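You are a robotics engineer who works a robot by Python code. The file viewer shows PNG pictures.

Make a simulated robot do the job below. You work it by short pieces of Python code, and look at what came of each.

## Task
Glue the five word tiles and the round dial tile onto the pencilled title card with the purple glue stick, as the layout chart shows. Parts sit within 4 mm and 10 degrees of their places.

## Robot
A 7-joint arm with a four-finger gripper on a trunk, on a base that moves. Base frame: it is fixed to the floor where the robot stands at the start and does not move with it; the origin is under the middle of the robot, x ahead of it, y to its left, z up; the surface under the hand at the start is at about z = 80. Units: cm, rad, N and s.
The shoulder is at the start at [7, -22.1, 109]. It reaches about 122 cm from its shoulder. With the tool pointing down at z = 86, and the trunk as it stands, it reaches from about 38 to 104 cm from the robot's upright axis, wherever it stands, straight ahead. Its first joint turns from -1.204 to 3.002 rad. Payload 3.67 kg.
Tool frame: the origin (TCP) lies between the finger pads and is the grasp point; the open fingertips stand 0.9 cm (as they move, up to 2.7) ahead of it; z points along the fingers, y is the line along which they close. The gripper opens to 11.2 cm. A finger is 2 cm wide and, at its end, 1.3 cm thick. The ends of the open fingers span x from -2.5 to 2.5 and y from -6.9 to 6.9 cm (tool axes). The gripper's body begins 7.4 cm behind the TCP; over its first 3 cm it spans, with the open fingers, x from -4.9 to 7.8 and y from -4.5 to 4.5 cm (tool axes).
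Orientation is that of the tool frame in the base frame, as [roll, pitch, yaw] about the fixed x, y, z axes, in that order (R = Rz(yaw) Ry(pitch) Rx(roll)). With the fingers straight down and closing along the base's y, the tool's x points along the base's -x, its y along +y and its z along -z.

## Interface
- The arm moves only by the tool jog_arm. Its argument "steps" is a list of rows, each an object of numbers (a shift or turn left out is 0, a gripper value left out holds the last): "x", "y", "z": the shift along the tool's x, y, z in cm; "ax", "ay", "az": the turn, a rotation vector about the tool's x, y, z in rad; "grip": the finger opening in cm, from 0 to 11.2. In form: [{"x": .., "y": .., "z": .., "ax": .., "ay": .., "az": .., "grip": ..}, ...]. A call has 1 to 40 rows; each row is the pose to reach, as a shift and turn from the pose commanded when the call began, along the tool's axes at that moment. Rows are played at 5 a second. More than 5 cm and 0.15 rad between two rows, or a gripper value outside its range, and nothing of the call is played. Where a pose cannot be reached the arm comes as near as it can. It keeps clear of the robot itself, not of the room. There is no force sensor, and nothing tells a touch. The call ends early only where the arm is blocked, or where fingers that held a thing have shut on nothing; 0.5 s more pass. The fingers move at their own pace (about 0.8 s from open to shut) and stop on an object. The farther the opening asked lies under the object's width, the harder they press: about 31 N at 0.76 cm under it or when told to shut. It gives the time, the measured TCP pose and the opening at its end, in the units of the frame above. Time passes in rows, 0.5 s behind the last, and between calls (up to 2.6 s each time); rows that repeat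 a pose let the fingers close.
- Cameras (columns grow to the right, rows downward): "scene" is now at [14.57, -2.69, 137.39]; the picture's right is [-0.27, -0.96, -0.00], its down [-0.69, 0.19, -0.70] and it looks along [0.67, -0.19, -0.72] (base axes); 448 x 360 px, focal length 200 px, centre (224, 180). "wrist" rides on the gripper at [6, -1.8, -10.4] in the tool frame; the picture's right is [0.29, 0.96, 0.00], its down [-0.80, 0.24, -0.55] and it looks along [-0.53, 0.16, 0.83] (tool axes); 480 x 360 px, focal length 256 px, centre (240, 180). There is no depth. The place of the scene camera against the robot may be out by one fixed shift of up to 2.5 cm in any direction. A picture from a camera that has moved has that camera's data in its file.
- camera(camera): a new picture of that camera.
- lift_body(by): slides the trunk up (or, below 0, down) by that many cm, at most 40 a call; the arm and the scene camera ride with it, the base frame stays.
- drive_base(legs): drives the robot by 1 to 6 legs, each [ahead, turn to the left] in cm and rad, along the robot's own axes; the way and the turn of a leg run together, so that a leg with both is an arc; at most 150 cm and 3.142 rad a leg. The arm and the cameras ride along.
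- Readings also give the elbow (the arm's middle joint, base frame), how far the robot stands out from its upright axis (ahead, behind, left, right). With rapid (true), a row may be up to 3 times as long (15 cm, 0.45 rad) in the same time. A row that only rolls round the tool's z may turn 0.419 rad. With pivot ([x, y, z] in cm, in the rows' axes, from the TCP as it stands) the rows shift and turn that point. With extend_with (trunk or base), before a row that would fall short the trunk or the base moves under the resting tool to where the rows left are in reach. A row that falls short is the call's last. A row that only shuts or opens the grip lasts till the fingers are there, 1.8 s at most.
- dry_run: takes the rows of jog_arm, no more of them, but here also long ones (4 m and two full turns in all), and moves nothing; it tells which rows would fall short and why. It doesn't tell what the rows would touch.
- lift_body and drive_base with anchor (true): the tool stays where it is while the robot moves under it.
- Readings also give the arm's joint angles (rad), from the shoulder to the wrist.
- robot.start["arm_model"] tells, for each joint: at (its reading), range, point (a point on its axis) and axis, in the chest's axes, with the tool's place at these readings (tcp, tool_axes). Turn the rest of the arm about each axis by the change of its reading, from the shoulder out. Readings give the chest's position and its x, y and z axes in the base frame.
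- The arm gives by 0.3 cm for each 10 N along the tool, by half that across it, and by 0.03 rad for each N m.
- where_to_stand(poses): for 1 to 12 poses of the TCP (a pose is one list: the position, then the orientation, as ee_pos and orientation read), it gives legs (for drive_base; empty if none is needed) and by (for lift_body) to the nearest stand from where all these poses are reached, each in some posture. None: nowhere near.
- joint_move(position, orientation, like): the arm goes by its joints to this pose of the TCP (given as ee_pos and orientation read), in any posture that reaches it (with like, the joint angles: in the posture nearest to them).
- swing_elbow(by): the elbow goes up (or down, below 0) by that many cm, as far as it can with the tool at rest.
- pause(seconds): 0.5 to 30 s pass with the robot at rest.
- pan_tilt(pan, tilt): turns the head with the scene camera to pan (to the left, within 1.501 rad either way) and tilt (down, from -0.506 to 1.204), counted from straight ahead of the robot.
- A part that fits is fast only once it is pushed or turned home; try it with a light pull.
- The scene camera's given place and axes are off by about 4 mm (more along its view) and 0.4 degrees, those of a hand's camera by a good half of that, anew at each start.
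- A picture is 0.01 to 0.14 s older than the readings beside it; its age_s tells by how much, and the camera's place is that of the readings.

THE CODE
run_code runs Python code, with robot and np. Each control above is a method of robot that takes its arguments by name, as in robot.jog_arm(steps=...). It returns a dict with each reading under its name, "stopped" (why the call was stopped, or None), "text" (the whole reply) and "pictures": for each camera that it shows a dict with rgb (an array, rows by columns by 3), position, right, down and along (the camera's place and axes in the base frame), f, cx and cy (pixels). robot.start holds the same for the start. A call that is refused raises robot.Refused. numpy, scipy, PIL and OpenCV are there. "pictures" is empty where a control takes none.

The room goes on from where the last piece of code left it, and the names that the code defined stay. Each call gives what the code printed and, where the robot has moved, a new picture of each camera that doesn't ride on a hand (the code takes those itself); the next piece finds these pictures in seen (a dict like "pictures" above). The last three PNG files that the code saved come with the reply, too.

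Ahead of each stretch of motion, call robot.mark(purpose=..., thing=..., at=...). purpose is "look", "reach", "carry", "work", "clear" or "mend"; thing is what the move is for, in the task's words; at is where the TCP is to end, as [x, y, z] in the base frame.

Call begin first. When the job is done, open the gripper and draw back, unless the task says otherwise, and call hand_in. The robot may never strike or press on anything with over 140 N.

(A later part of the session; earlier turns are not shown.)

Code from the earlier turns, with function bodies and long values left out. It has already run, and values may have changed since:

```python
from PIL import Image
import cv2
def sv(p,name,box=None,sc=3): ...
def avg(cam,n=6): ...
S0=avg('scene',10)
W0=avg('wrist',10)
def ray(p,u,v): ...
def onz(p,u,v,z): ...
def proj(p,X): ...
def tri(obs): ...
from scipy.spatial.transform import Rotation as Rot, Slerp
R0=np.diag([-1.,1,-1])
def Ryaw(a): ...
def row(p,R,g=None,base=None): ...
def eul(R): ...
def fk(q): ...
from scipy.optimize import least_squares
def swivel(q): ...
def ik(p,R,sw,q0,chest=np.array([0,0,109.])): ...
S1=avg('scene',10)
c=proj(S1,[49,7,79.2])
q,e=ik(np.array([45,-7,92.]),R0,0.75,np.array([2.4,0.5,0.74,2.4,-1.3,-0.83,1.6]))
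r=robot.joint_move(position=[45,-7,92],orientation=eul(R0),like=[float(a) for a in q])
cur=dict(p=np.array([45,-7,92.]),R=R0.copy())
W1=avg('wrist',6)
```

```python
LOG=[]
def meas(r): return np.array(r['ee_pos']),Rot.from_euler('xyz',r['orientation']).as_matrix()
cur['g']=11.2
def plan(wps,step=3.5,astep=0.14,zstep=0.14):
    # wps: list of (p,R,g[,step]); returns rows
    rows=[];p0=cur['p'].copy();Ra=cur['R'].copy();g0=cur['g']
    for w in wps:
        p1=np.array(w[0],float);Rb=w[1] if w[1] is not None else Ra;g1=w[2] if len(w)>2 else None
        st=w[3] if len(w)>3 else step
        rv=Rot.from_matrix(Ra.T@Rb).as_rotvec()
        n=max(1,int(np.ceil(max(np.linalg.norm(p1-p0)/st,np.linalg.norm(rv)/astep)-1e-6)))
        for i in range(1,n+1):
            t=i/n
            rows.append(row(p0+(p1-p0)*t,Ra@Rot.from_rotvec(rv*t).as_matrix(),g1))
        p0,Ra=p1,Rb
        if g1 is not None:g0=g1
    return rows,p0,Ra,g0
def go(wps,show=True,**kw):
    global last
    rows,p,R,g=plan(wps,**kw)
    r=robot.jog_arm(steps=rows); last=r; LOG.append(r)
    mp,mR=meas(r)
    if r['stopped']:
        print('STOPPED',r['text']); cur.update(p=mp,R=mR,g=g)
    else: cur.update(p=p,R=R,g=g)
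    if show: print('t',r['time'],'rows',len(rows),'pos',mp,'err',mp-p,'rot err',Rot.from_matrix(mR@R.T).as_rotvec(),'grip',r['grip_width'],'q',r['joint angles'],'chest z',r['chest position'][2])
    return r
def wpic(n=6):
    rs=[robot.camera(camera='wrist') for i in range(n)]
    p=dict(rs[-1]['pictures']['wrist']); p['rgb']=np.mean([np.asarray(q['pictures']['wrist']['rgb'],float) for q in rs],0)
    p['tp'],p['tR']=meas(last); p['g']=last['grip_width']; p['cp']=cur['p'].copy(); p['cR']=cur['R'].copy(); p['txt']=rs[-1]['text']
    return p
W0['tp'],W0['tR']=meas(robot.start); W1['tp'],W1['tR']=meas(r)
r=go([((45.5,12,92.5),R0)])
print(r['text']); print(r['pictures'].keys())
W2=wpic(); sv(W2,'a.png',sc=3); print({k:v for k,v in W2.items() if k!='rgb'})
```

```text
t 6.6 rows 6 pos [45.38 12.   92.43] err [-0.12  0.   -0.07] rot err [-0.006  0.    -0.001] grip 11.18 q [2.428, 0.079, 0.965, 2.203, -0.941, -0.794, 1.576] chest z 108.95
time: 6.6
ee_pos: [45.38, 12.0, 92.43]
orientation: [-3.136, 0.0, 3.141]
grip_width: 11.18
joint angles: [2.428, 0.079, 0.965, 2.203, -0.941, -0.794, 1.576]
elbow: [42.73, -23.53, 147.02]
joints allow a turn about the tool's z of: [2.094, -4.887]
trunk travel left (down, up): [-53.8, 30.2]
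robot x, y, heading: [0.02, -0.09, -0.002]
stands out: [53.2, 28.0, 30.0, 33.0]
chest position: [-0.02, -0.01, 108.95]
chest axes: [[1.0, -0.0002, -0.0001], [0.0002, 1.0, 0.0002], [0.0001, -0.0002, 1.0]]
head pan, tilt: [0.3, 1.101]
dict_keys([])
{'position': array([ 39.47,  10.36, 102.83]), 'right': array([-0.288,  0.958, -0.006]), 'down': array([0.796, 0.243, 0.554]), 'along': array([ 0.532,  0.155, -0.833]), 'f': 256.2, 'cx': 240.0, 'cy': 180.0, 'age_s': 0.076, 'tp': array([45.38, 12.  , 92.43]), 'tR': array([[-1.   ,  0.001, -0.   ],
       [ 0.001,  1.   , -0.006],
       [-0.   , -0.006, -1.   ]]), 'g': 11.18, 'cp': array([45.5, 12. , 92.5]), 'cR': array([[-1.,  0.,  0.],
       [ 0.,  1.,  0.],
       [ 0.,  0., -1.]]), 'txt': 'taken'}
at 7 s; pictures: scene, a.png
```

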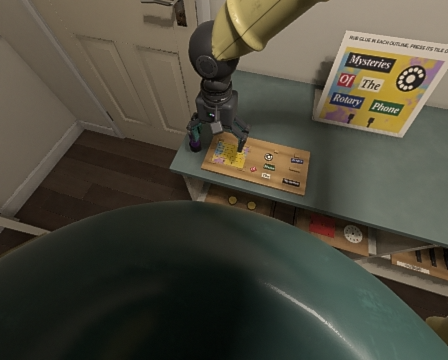

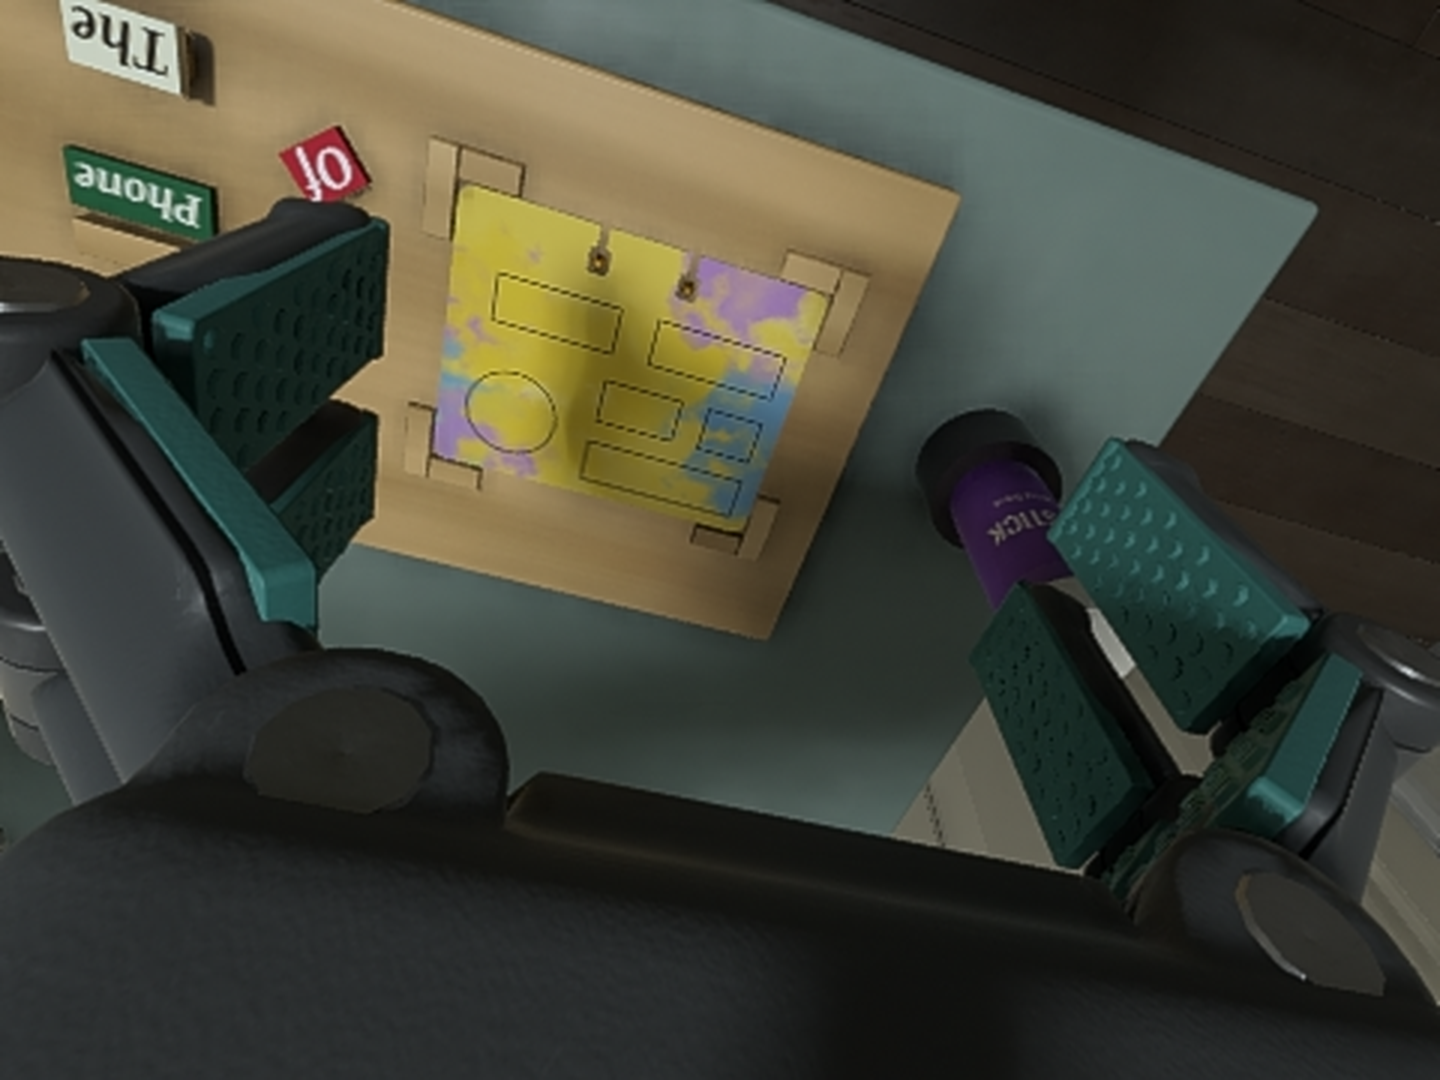

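```python
print('Of corner',tri([(W1,1029/3,368/3),(W2,335/3,126/3)]))
print('Of corner',tri([(W1,969/3,382/3),(W2,279/3,155/3)]))
print('The corner',tri([(W1,931/3,352/3),(W2,181/3,95/3)]))
print('The corner',tri([(W1,847/3,327/3),(W2,68/3,57/3)]))
print('Phone corner',tri([(W1,893/3,411/3),(W2,211/3,191/3)]))
print('pin1',tri([(W1,1209/3,466/3),(W2,598/3,261/3)]))
print('pin2',tri([(W1,1277/3,487/3),(W2,687/3,287/3)]))
print('outline',tri([(W1,1337/3,541/3),(W2,785/3,357/3)]))
print('outline',tri([(W1,1243/3,513/3),(W2,658/3,320/3)]))
print('board',tri([(W1,465/3,54/3),(W0,340+503/7,95/7)]))
print('board',tri([(W1,415/3,576/3),(W0,340+78/7,852/7)]))
def ortho(p,z,xr,yr,res=0.02,grid=True,name=None):
    # up = +x, right = -y
    xs=np.arange(xr[1],xr[0],-res);ys=np.arange(yr[1],yr[0],-res)
    X,Y=np.meshgrid(xs,ys,indexing='ij');uv=proj(p,np.stack([X,Y,np.full_like(X,z)],-1)).astype(np.float32)
    im=cv2.remap(np.asarray(p['rgb'],np.float32),uv[...,0]-0.5,uv[...,1]-0.5,cv2.INTER_CUBIC)
    im=np.clip(im,0,255).astype(np.uint8)
    if grid:
        im=np.ascontiguousarray(im)
        for x in range(int(np.ceil(xr[0])),int(xr[1])+1):
            i=int(round((xr[1]-x)/res));cv2.putText(im,str(x),(2,i-2),0,0.45,(255,255,255),1)
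            for y in range(int(np.ceil(yr[0])),int(np.floor(yr[1]))+1):
                j=int(round((yr[1]-y)/res));cv2.drawMarker(im,(j,i),(0,255,255),cv2.MARKER_CROSS,7,1)
        for y in range(int(np.ceil(yr[0])),int(np.floor(yr[1]))+1):
            cv2.putText(im,str(y),(int(round((yr[1]-y)/res))+2,12),0,0.45,(255,255,255),1)
    if name: Image.fromarray(im).save(name)
    return im
ortho(W1,80,(39,58),(-15,8),name='a.png');ortho(W2,80,(39,58),(-4,26),res=0.022,name='b.png');
```

```text
Of corner (array([44.116,  1.793, 81.635]), [0.0, 0.0])
Of corner (array([45.111,  0.433, 81.53 ]), [0.1, 0.1])
The corner (array([44.3  , -1.321, 82.413]), [0.02, 0.02])
The corner (array([44.281, -3.719, 82.412]), [0.02, 0.02])
Phone corner (array([46.533, -1.269, 81.511]), [0.06, 0.06])
pin1 (array([45.367,  8.603, 81.574]), [0.04, 0.04])
pin2 (array([45.365, 11.065, 81.562]), [0.02, 0.02])
outline (array([46.483, 14.286, 81.531]), [0.01, 0.01])
outline (array([46.416, 10.53 , 81.722]), [0.03, 0.03])
board (array([ 41.218, -14.387,  80.959]), [0.01, 0.01])
board (array([ 57.002, -14.328,  81.046]), [0.05, 0.05])
at 7 s; pictures: a.png, b.png
```

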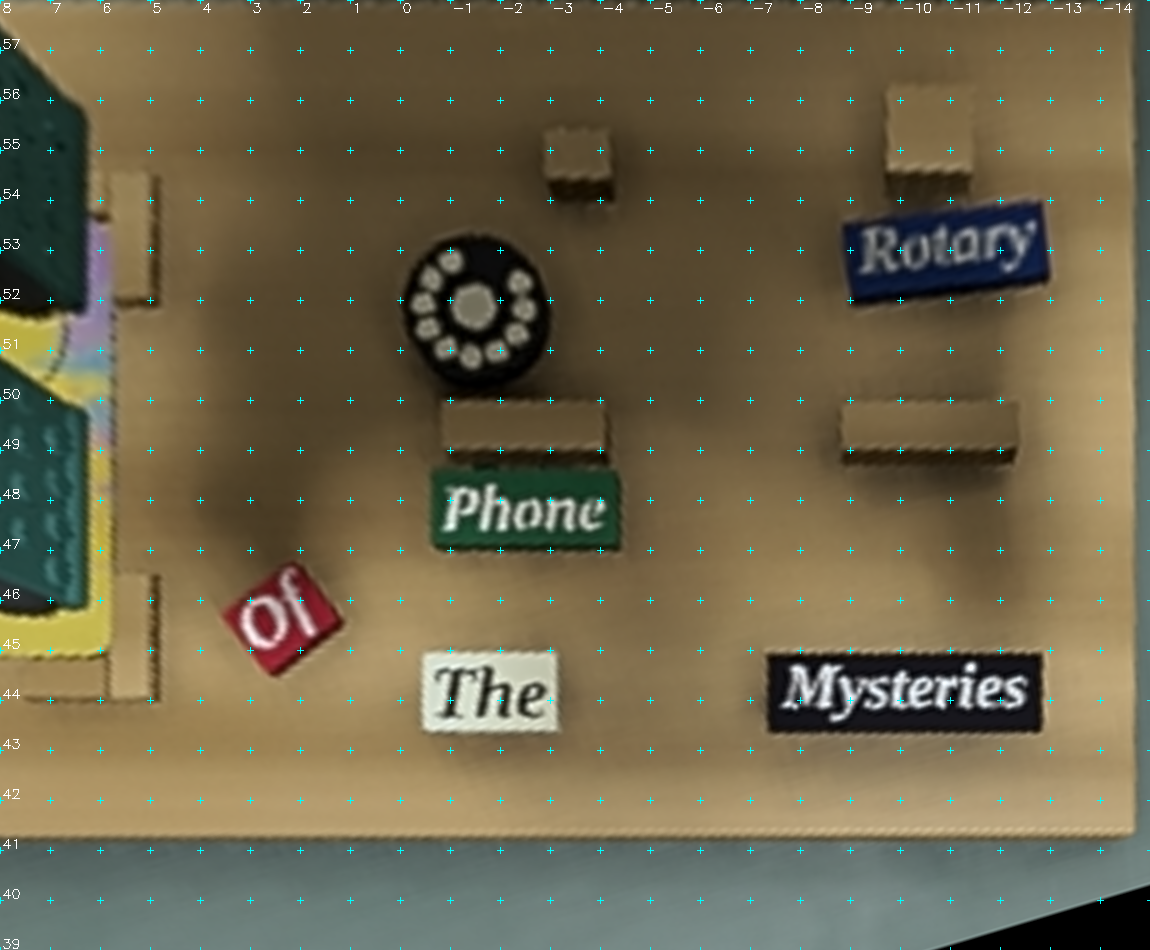

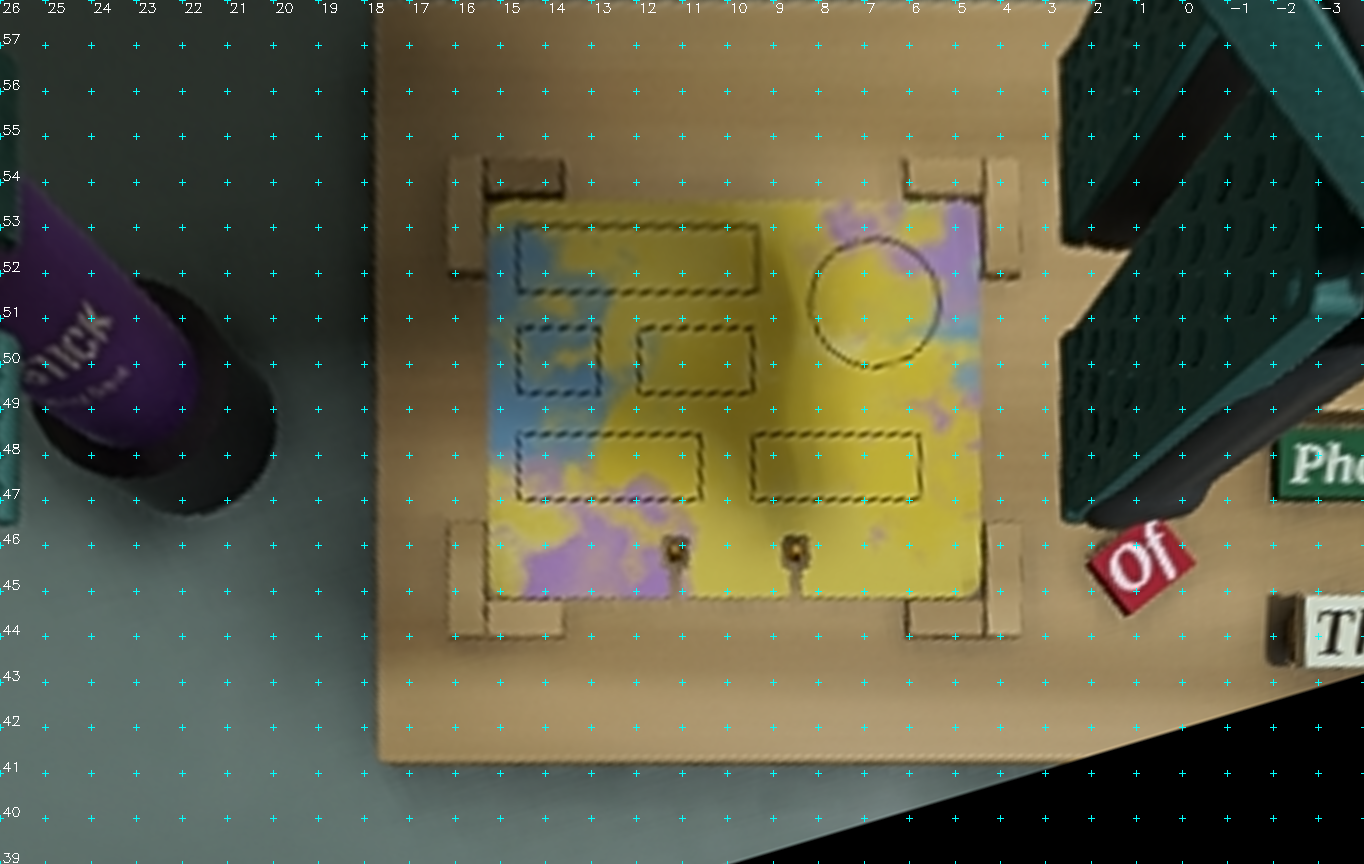

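```python
def zoom(p,box,sc,name,gain=1.0,gamma=1.0,pts=None,tick=10):
    a=np.clip(255*(np.asarray(p['rgb'],float)/255*gain)**gamma,0,255).astype(np.uint8)
    im=Image.fromarray(a).crop(box); im=np.array(im.resize((im.width*sc,im.height*sc),Image.BICUBIC))
    for u in range((box[0]+tick-1)//tick*tick,box[2],tick):
        cv2.putText(im,str(u),((u-box[0])*sc+2,12),0,0.42,(255,255,0),1)
        for v in range((box[1]+tick-1)//tick*tick,box[3],tick):
            cv2.drawMarker(im,((u-box[0])*sc,(v-box[1])*sc),(255,255,0),cv2.MARKER_CROSS,5,1)
    for v in range((box[1]+tick-1)//tick*tick,box[3],tick): cv2.putText(im,str(v),(2,(v-box[1])*sc-2),0,0.42,(255,255,0),1)
    if pts is not None:
        for P in pts:
            P=(np.atleast_2d(P)-np.array(box[:2]))*sc
            if len(P)==1: cv2.drawMarker(im,tuple(int(round(a)) for a in P[0]),(255,0,0),cv2.MARKER_TILTED_CROSS,11,1)
            else: cv2.polylines(im,[np.round(P).astype(np.int32)],True,(255,0,0),1,cv2.LINE_AA)
    Image.fromarray(im).save(name)
zoom(W2,(70,55,150,205),8,'a.png',gamma=0.6)
zoom(W0,(312,135,422,255),10,'b.png',gamma=0.6)
def toolcam(p):
    R=p['tR'];return dict(position=R.T@(p['position']-p['tp']),right=R.T@p['right'],down=R.T@p['down'],along=R.T@p['along'],f=p['f'],cx=p['cx'],cy=p['cy'])
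for p in (W0,W1,W2): print(toolcam(p))
```

```text
{'position': array([  5.883,  -1.744, -10.303]), 'right': array([0.287, 0.958, 0.002]), 'down': array([-0.796,  0.24 , -0.556]), 'along': array([-0.533,  0.158,  0.832]), 'f': 256.2, 'cx': 240.0, 'cy': 180.0}
{'position': array([  5.948,  -1.8  , -10.243]), 'right': array([0.289, 0.957, 0.002]), 'down': array([-0.797,  0.242, -0.553]), 'along': array([-0.53 ,  0.158,  0.833]), 'f': 256.2, 'cx': 240.0, 'cy': 180.0}
{'position': array([  5.909,  -1.702, -10.391]), 'right': array([0.289, 0.957, 0.001]), 'down': array([-0.796,  0.241, -0.555]), 'along': array([-0.532,  0.16 ,  0.832]), 'f': 256.2, 'cx': 240.0, 'cy': 180.0}
at 7 s; pictures: a.png, b.png
```

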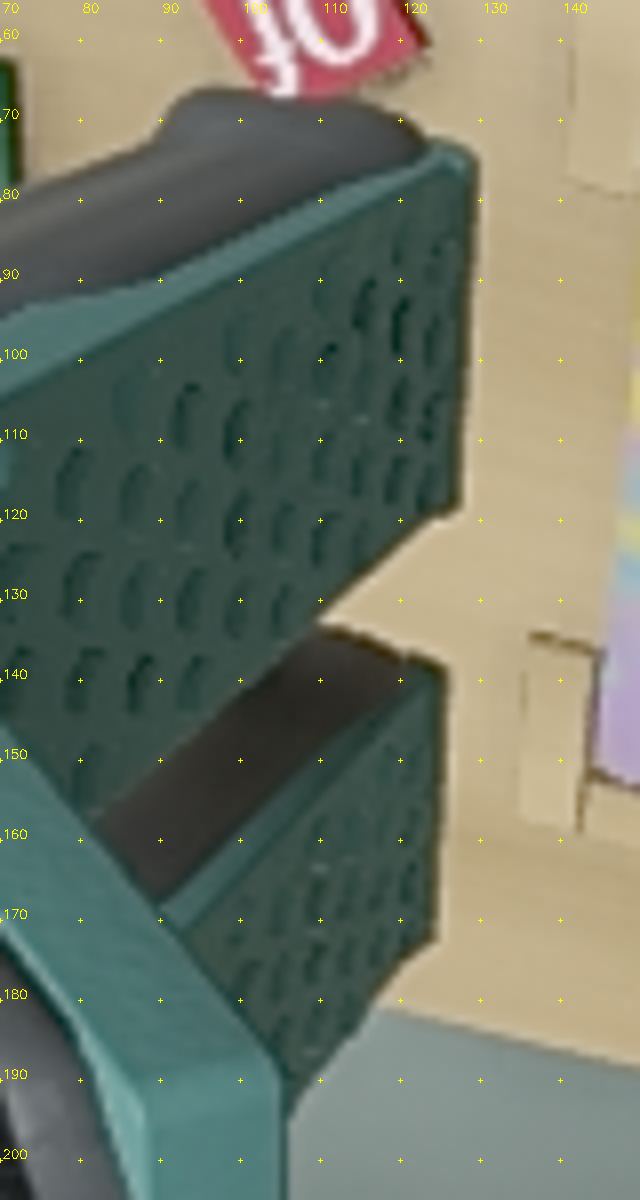

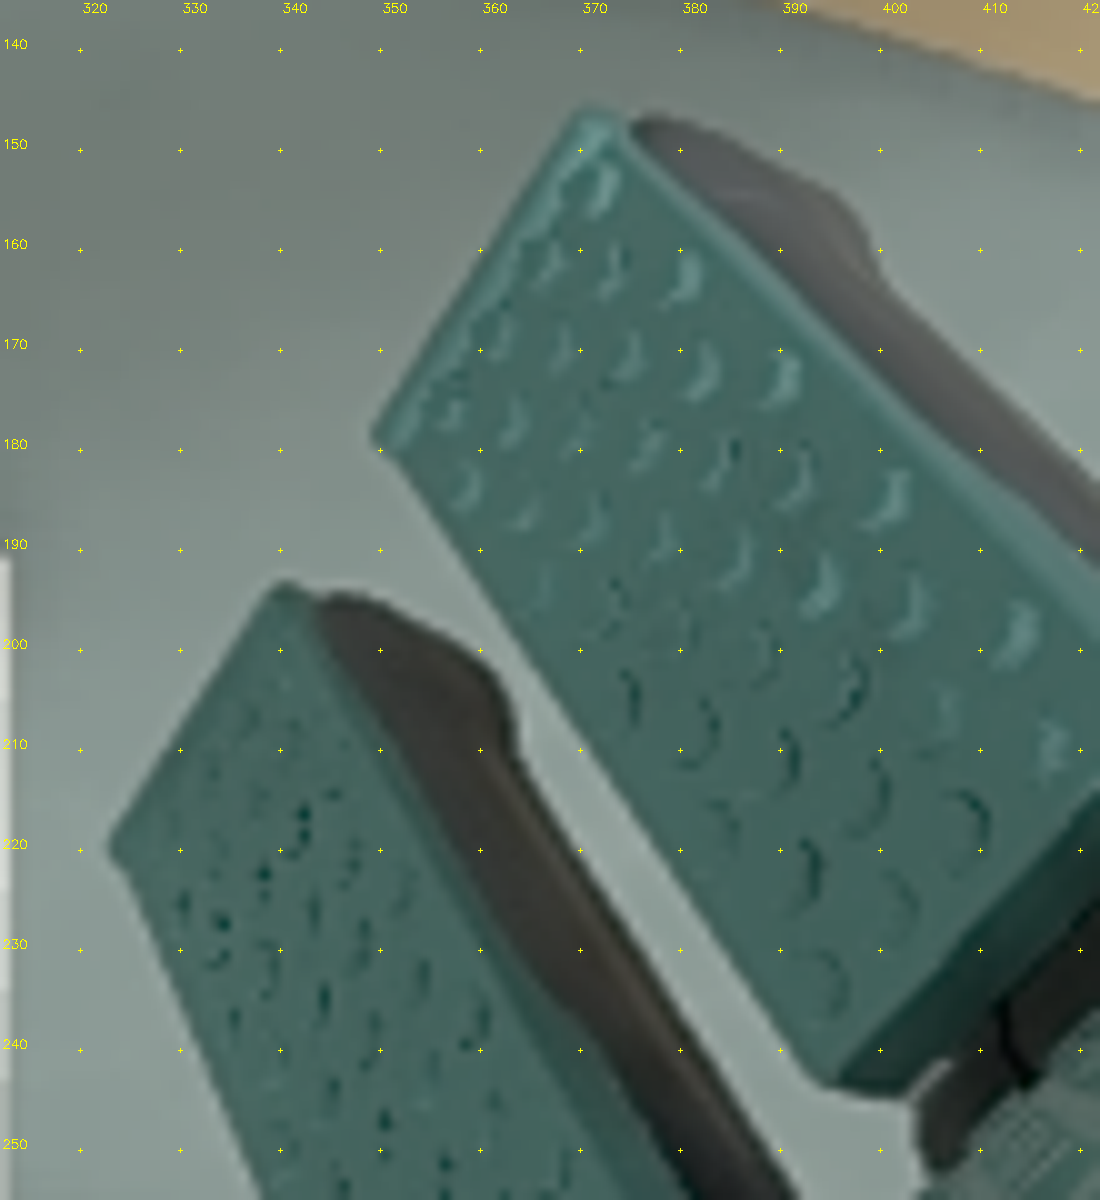

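```python
TC={k:np.mean([toolcam(p)[k] for p in (W0,W1,W2)],0) for k in toolcam(W0)}
def ony(c,u,v,y):
    o,d=ray(c,u,v);return o+d*(y-o[1])/d[1]
Lp=[(129.8,74.5),(127.6,118.7),(125.9,138.3),(124.7,172.3)]
Rp=[(370.3,145.2),(348.8,179.0),(340,193.0),(322.5,220.0)]
for (a,b) in zip(Lp,Rp):
    print(ony(TC,*a,-5.59),ony(TC,*b,5.59), onz(TC,*a,0.9),onz(TC,*b,0.9))
print(ony(TC,394,243.5,5.59))
```

```text
[ 2.342 -5.59   1.241] [2.6   5.59  0.562] [ 2.448 -5.477  0.9  ] [2.497 5.818 0.9  ]
[ 0.285 -5.59   1.295] [0.634 5.59  0.544] [ 0.477 -5.459  0.9  ] [0.461 5.83  0.9  ]
[-0.722 -5.59   1.22 ] [-0.277  5.59   0.529] [-0.538 -5.483  0.9  ] [-0.489  5.841  0.9  ]
[-2.846 -5.59   1.342] [-2.275  5.59   0.537] [-2.513 -5.444  0.9  ] [-2.549  5.836  0.9  ]
[ 0.777  5.59  -3.883]
at 7 s; pictures: none, as the robot has not moved
```

```python
DOFF=np.array([0.02,-0.18,0.08])
CP=TC['position']+DOFF
def corr(p):
    q=dict(p); Rc=np.stack([p['right'],p['down'],p['along']],1); Rt=np.stack([TC['right'],TC['down'],TC['along']],1)
    R1=Rot.from_matrix(Rc@Rt.T); R=Rot.from_matrix([R1.as_matrix(),p['tR']]).mean().as_matrix()
    tp=0.5*(p['tp']+p['position']-R@TC['position'])
    q.update(tp=tp,tR=R,position=tp+R@CP,right=R@TC['right'],down=R@TC['down'],along=R@TC['along']); return q
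C0,C1,C2=corr(W0),corr(W1),corr(W2)
ZB=81.2
bc=[onz(C1,465/3,54/3,ZB),onz(C1,415/3,576/3,ZB),onz(C2,961/3,196/3,ZB),onz(C2,767/3,640/3,ZB)];print(np.array(bc))
def fitoff(S,uv,X):
    f=lambda d:(proj({**S,'position':S['position']+d},X)-uv).ravel()
    s=least_squares(f,np.zeros(3));print(s.x,s.fun);return {**S,'position':S['position']+s.x}
S0c=fitoff(S0,np.array([(1238,404),(1128,78),(338,648),(370,249)])/8+[80,195],np.array(bc))
S1c=fitoff(S1,np.array([(1177,744),(1225,398),(351,524),(476,223)])/8+[157,102],np.array(bc))
def circ(c,r,n=40): 
    t=np.linspace(0,2*np.pi,n,endpoint=False);return np.array(c)+r*np.stack([np.cos(t),np.sin(t),0*t],1)
for z in (89,90,91,92): print(z,onz(S0c,80+117/8,195+371/8,z),onz(S1c,157+279/8,102+213/8,z))
gx,gy=48.6,21.75
zoom(C2,(290,120,400,240),9,'a.png',gamma=0.5,pts=[proj(C2,circ((gx,gy,80),2.0)),proj(C2,circ((gx,gy,82.3),2.0)),proj(C2,circ((gx,gy,82.3),1.4)),proj(C2,circ((gx,gy,88.3),1.4)),proj(C2,circ((gx,gy,90),1.5))])
```

```text
[[ 41.218 -14.452  81.2  ]
 [ 56.91  -14.411  81.2  ]
 [ 41.137  17.02   81.2  ]
 [ 56.907  17.062  81.2  ]]
[ 1.134 -1.365 -0.228] [ 0.033  0.212  0.019  0.075  0.18  -0.131 -0.268 -0.141]
[ 1.23  -1.191 -0.512] [-0.018  0.222 -0.193  0.162  0.02   0.003  0.205 -0.441]
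89 [48.537 21.671 89.   ] [48.655 21.73  89.   ]
90 [47.856 21.137 90.   ] [47.875 21.271 90.   ]
91 [47.174 20.603 91.   ] [47.096 20.813 91.   ]
92 [46.492 20.068 92.   ] [46.317 20.354 92.   ]
at 7 s; pictures: a.png
```

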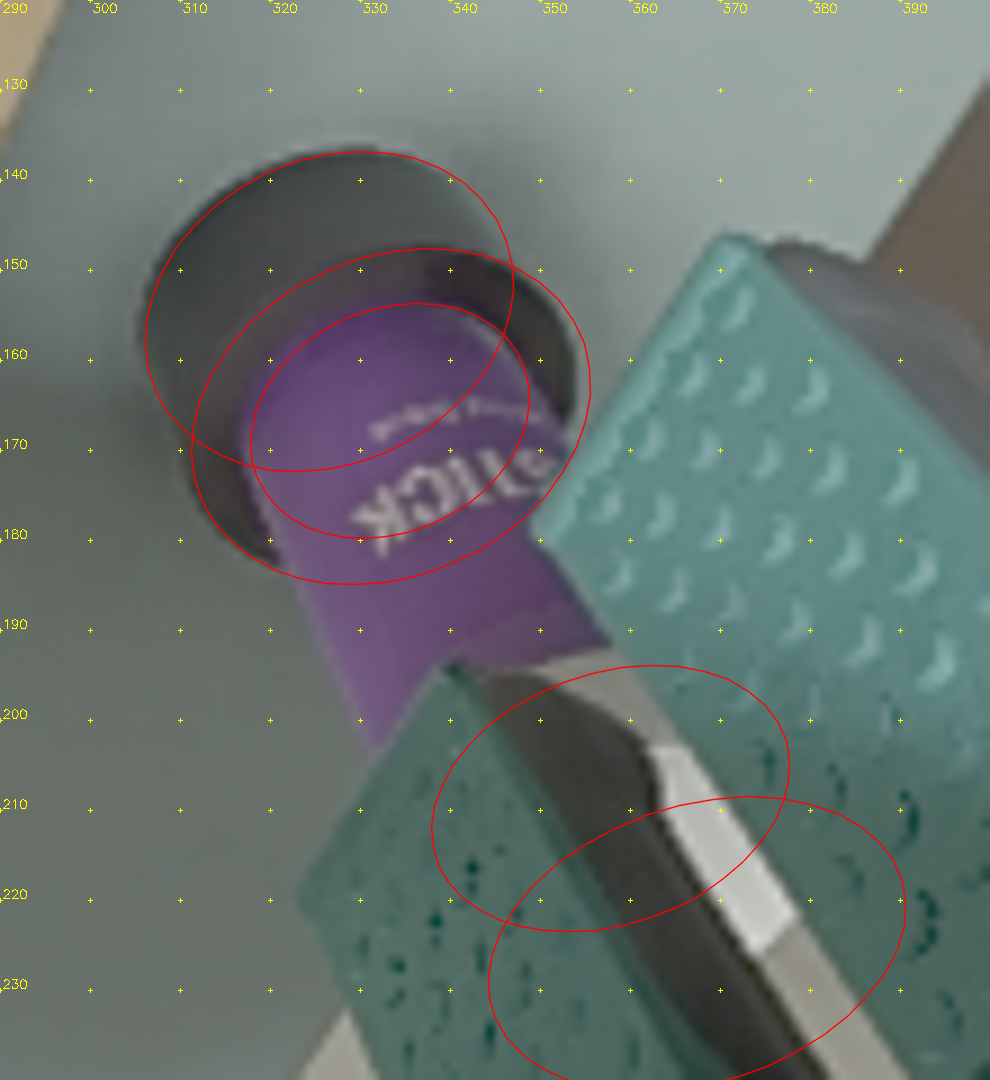

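```python
robot.mark(purpose='reach',thing='purple glue stick',at=[48.55,21.65,87.3])
r=go([((47.6,18.8,93.3),R0,6.0),((48.55,21.65,92.3),R0,6.0)])
W3=wpic();C3=corr(W3)
gx,gy=48.55,21.65
zoom(C3,(0,0,480,360),3,'a.png',gamma=0.7,tick=40,pts=[proj(C3,circ((gx,gy,80),2.0)),proj(C3,circ((gx,gy,82.3),2.0)),proj(C3,circ((gx,gy,89.2),1.45))])
zoom(C3,(140,55,310,215),7,'b.png',gamma=0.7)
```

```text
t 7.8 rows 4 pos [48.47 21.6  92.22] err [-0.08 -0.05 -0.08] rot err [-0.003  0.002 -0.001] grip 6.03 q [2.351, -0.058, 1.026, 1.991, -0.885, -0.86, 1.555] chest z 109.1
at 8 s; pictures: scene, a.png, b.png
```

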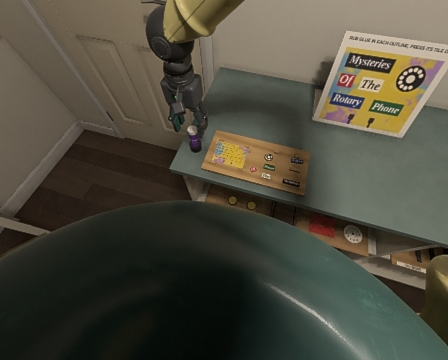

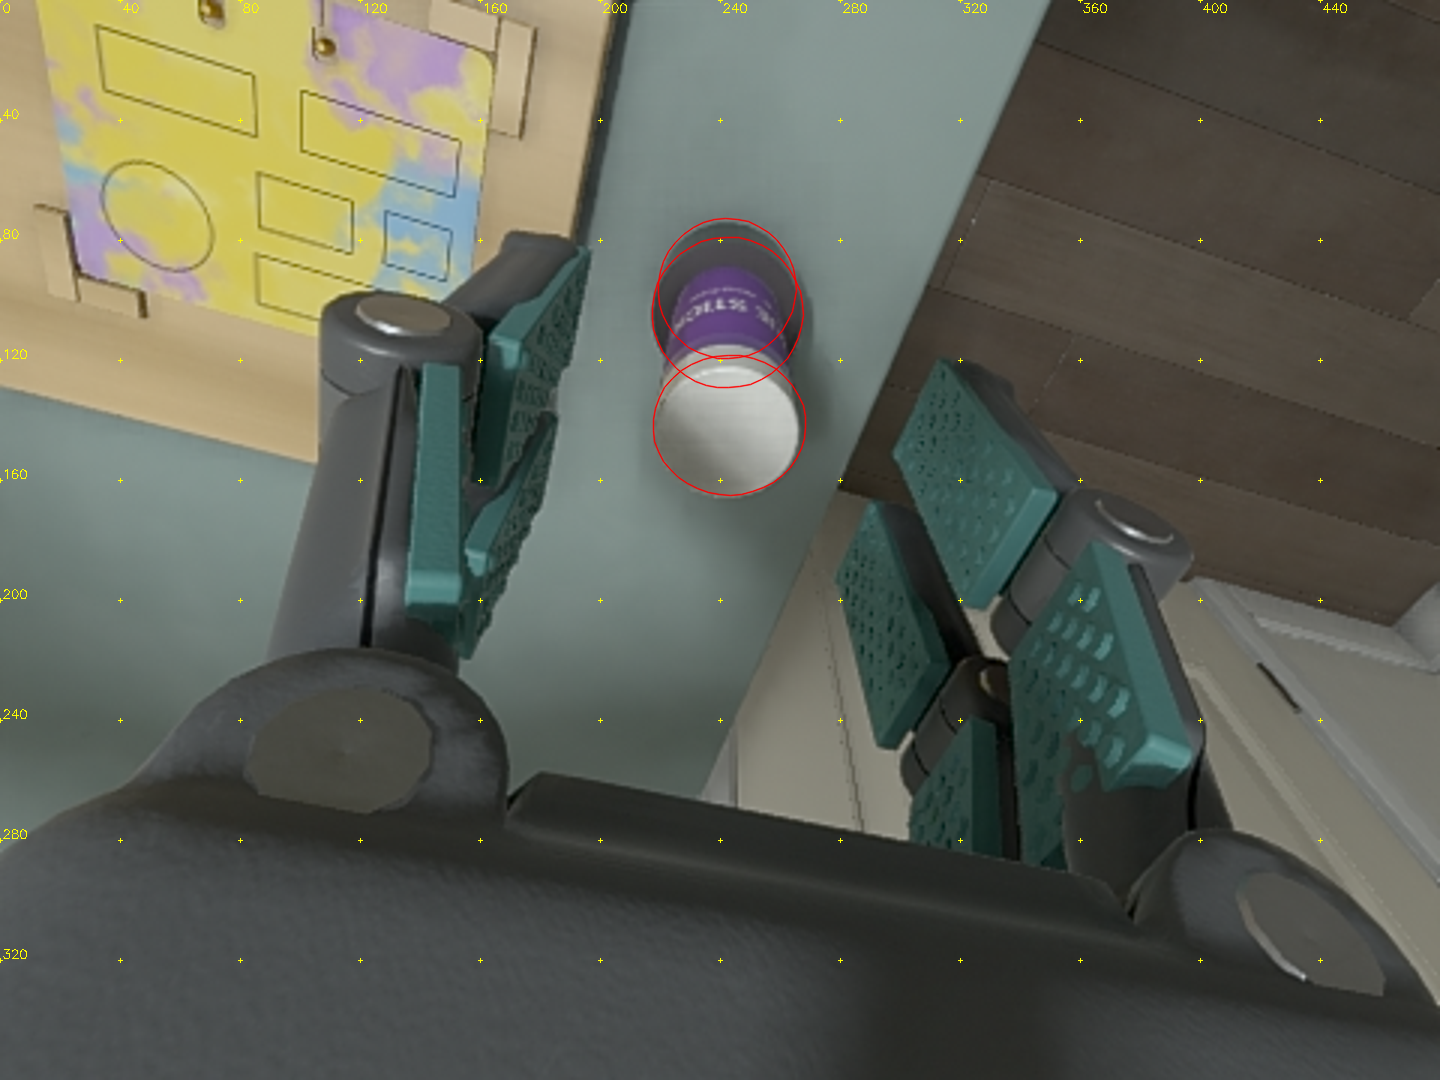

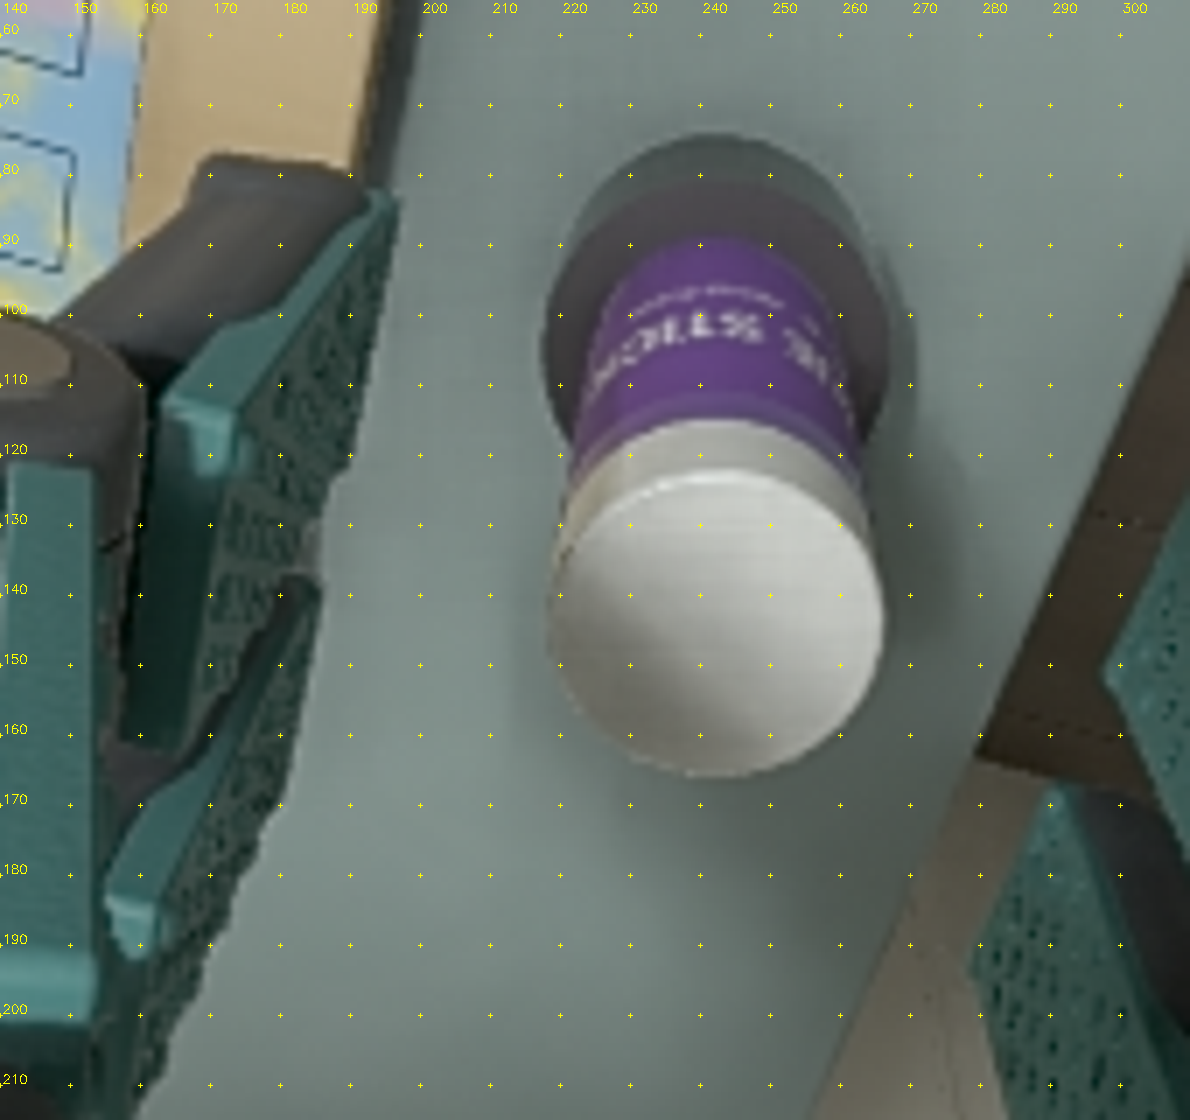

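```python
TCc={**TC,'position':CP}
for uv in [(197,83),(190.3,121),(186,138.5)]: print(ony(TCc,*uv,-3.04),onz(TCc,*uv,2.3))
for uv in [(941/3,358/3),(297.5,151.5),(290,167),(278,193.5)]: print(ony(TCc,*uv,3.04),onz(TCc,*uv,2.3))
def shift(A,B,z,xr,yr,res=0.03):
    a=ortho(A,z,xr,yr,res,False).astype(np.float32);b=ortho(B,z,(xr[0]-.6,xr[1]+.6),(yr[0]-.6,yr[1]+.6),res,False).astype(np.float32)
    hp=lambda x:cv2.GaussianBlur(x,(0,0),1.5)-cv2.GaussianBlur(x,(0,0),10)
    m=cv2.matchTemplate(hp(b),hp(a),cv2.TM_CCOEFF_NORMED);i,j=np.unravel_index(m.argmax(),m.shape)
    sub=lambda a,b,c:0.5*(a-c)/(a-2*b+c)
    try: di=sub(*m[i-1:i+2,j]);dj=sub(*m[i,j-1:j+2])
    except Exception: di=dj=0
    return np.array([.6-(i+di)*res,.6-(j+dj)*res,m.max()])
for z in (81.2,81.4,81.6):
    print(z,'card 2-3',shift(C2,C3,z,(46,50.3),(5.3,14.6)),'card 2-1',shift(C2,C1,z,(44.6,47.5),(10,14.6)),'Of 2-1',shift(C2,C1,z,(44,45.5),(0.3,2.8)),'Phone 2-1',shift(C2,C1,z,(46.3,47.8),(-5,-1.2)),'Phone 0-1',shift(C1,C0,z,(46.3,47.8),(-5,-1.2)))
ortho(C2,81.4,(43,55),(3,17),res=0.0125,name='a.png');ortho(C1,81.5,(42,56),(-14,5),res=0.0125,name='b.png');
zoom(C2,(10,0,140,100),10,'c.png',gamma=0.7)
```

```text
[ 2.615 -3.04   2.187] [ 2.585 -3.05   2.3  ]
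[ 0.494 -3.04   2.685] [ 0.656 -3.007  2.3  ]
[-0.332 -3.04   2.231] [-0.367 -3.046  2.3  ]
[2.506 3.04  2.472] [2.552 2.973 2.3  ]
[0.514 3.04  2.579] [0.632 2.932 2.3  ]
[-0.549  3.04   2.595] [-0.4    2.926  2.3  ]
[-2.482  3.04   2.501] [-2.349  2.962  2.3  ]
81.2 card 2-3 [0.07  0.022 0.818] card 2-1 [0.065 0.359 0.68 ] Of 2-1 [0.056 0.482 0.773] Phone 2-1 [0.07  0.454 0.872] Phone 0-1 [-0.184  0.203  0.666]
81.4 card 2-3 [0.098 0.111 0.825] card 2-1 [0.058 0.174 0.666] Of 2-1 [0.051 0.301 0.771] Phone 2-1 [0.059 0.272 0.883] Phone 0-1 [-0.109  0.107  0.679]
81.6 card 2-3 [0.125 0.201 0.829] card 2-1 [ 0.051 -0.008  0.658] Of 2-1 [0.046 0.118 0.76 ] Phone 2-1 [0.054 0.086 0.878] Phone 0-1 [-0.034  0.008  0.7  ]
at 8 s; pictures: a.png, b.png, c.png
```

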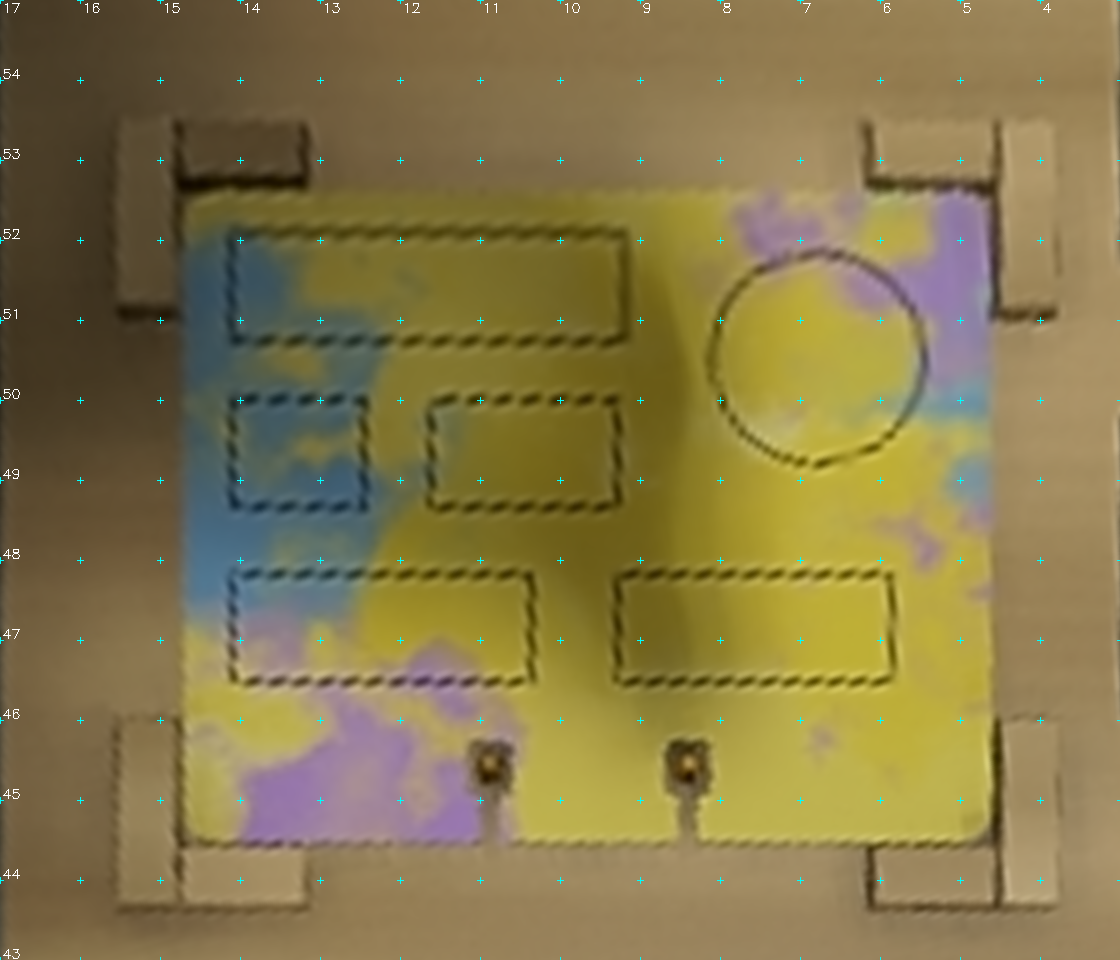

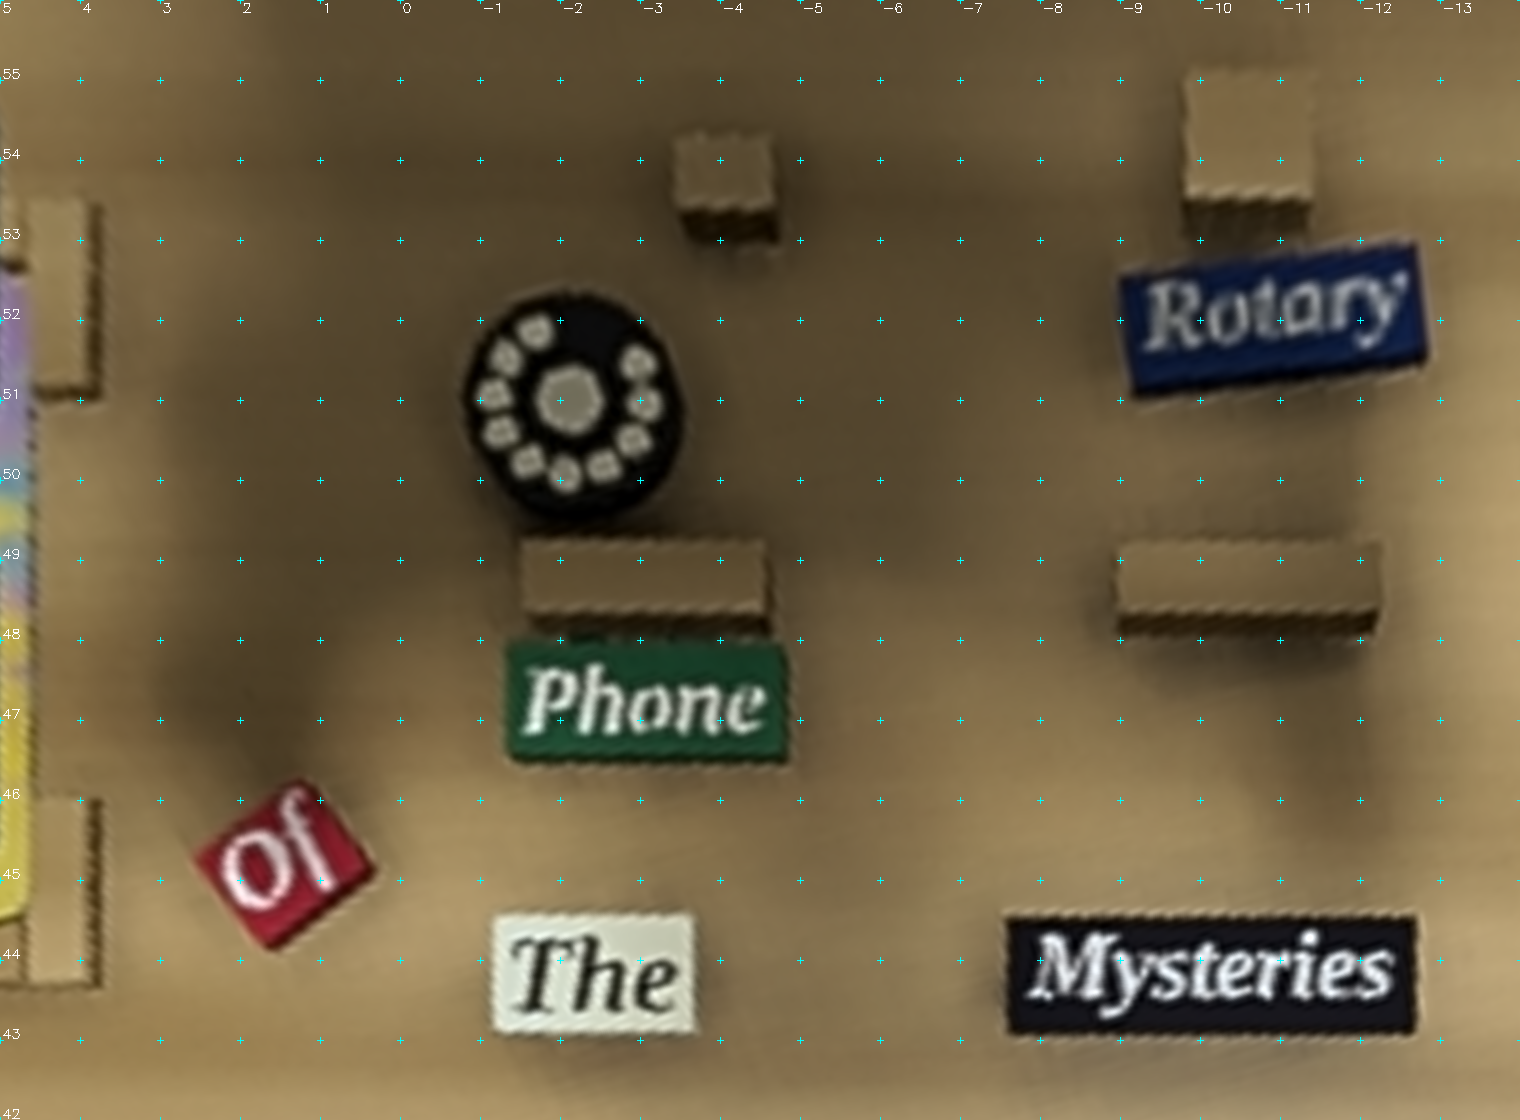

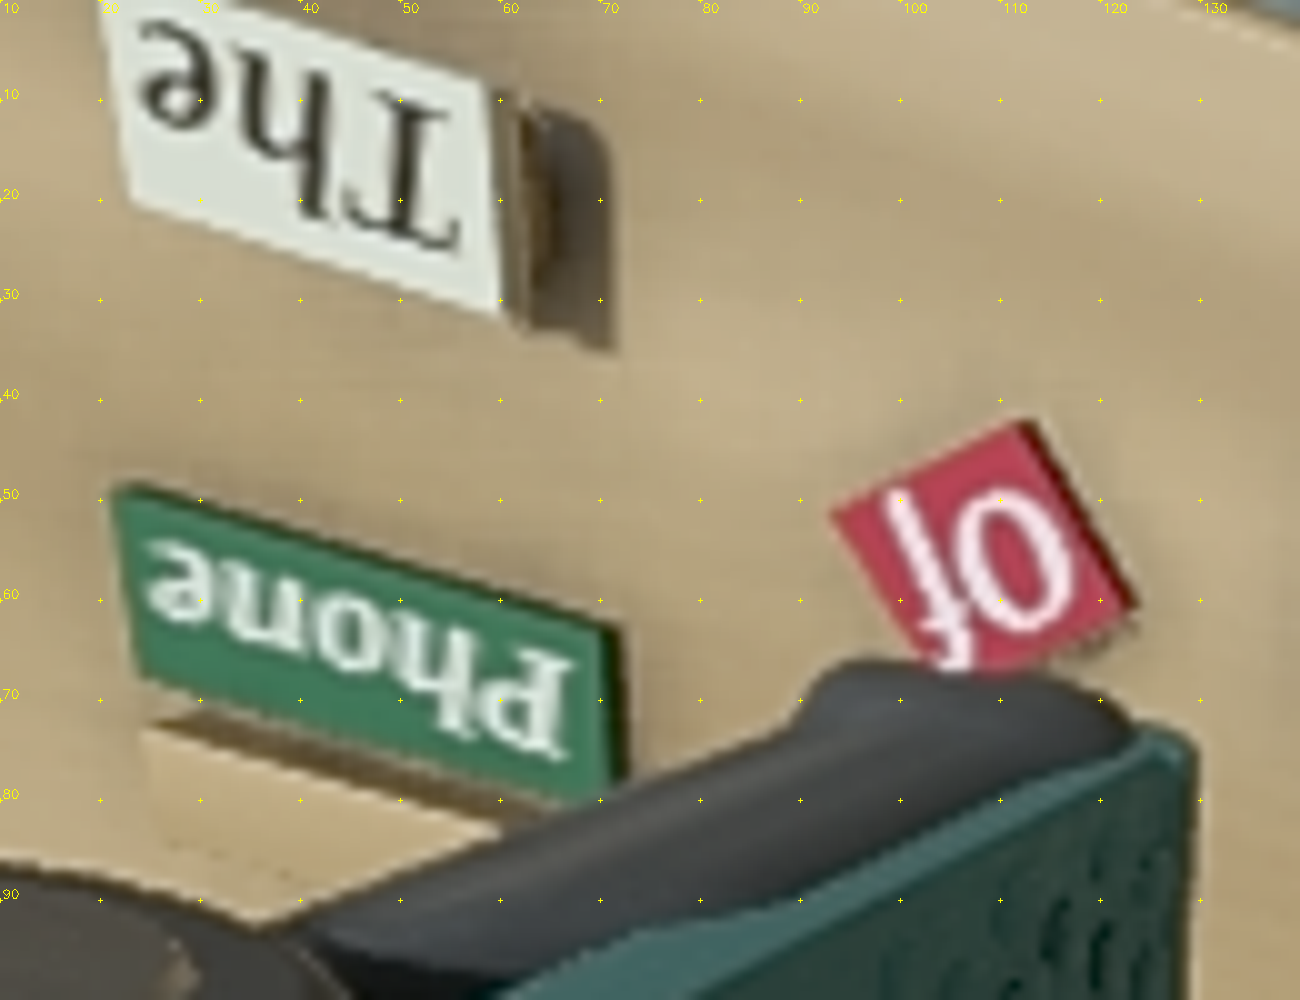

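```python
GS=np.array([48.68,21.63,87.3])
robot.mark(purpose='reach',thing='purple glue stick',at=list(GS))
r=go([(GS,R0,None,2.5),(GS,R0,None),(GS,R0,1.6)])
gs_meas=meas(r)
W4=wpic();C4=corr(W4);zoom(C4,(0,0,480,360),3,'a.png',gamma=0.7,tick=40)
```

```text
t 9.4 rows 5 pos [48.66 21.51 87.28] err [-0.02 -0.12 -0.02] rot err [ 0.001  0.003 -0.   ] grip 2.58 q [2.309, -0.105, 0.967, 1.995, -0.941, -0.78, 1.588] chest z 109.0
at 9 s; pictures: scene, a.png
```

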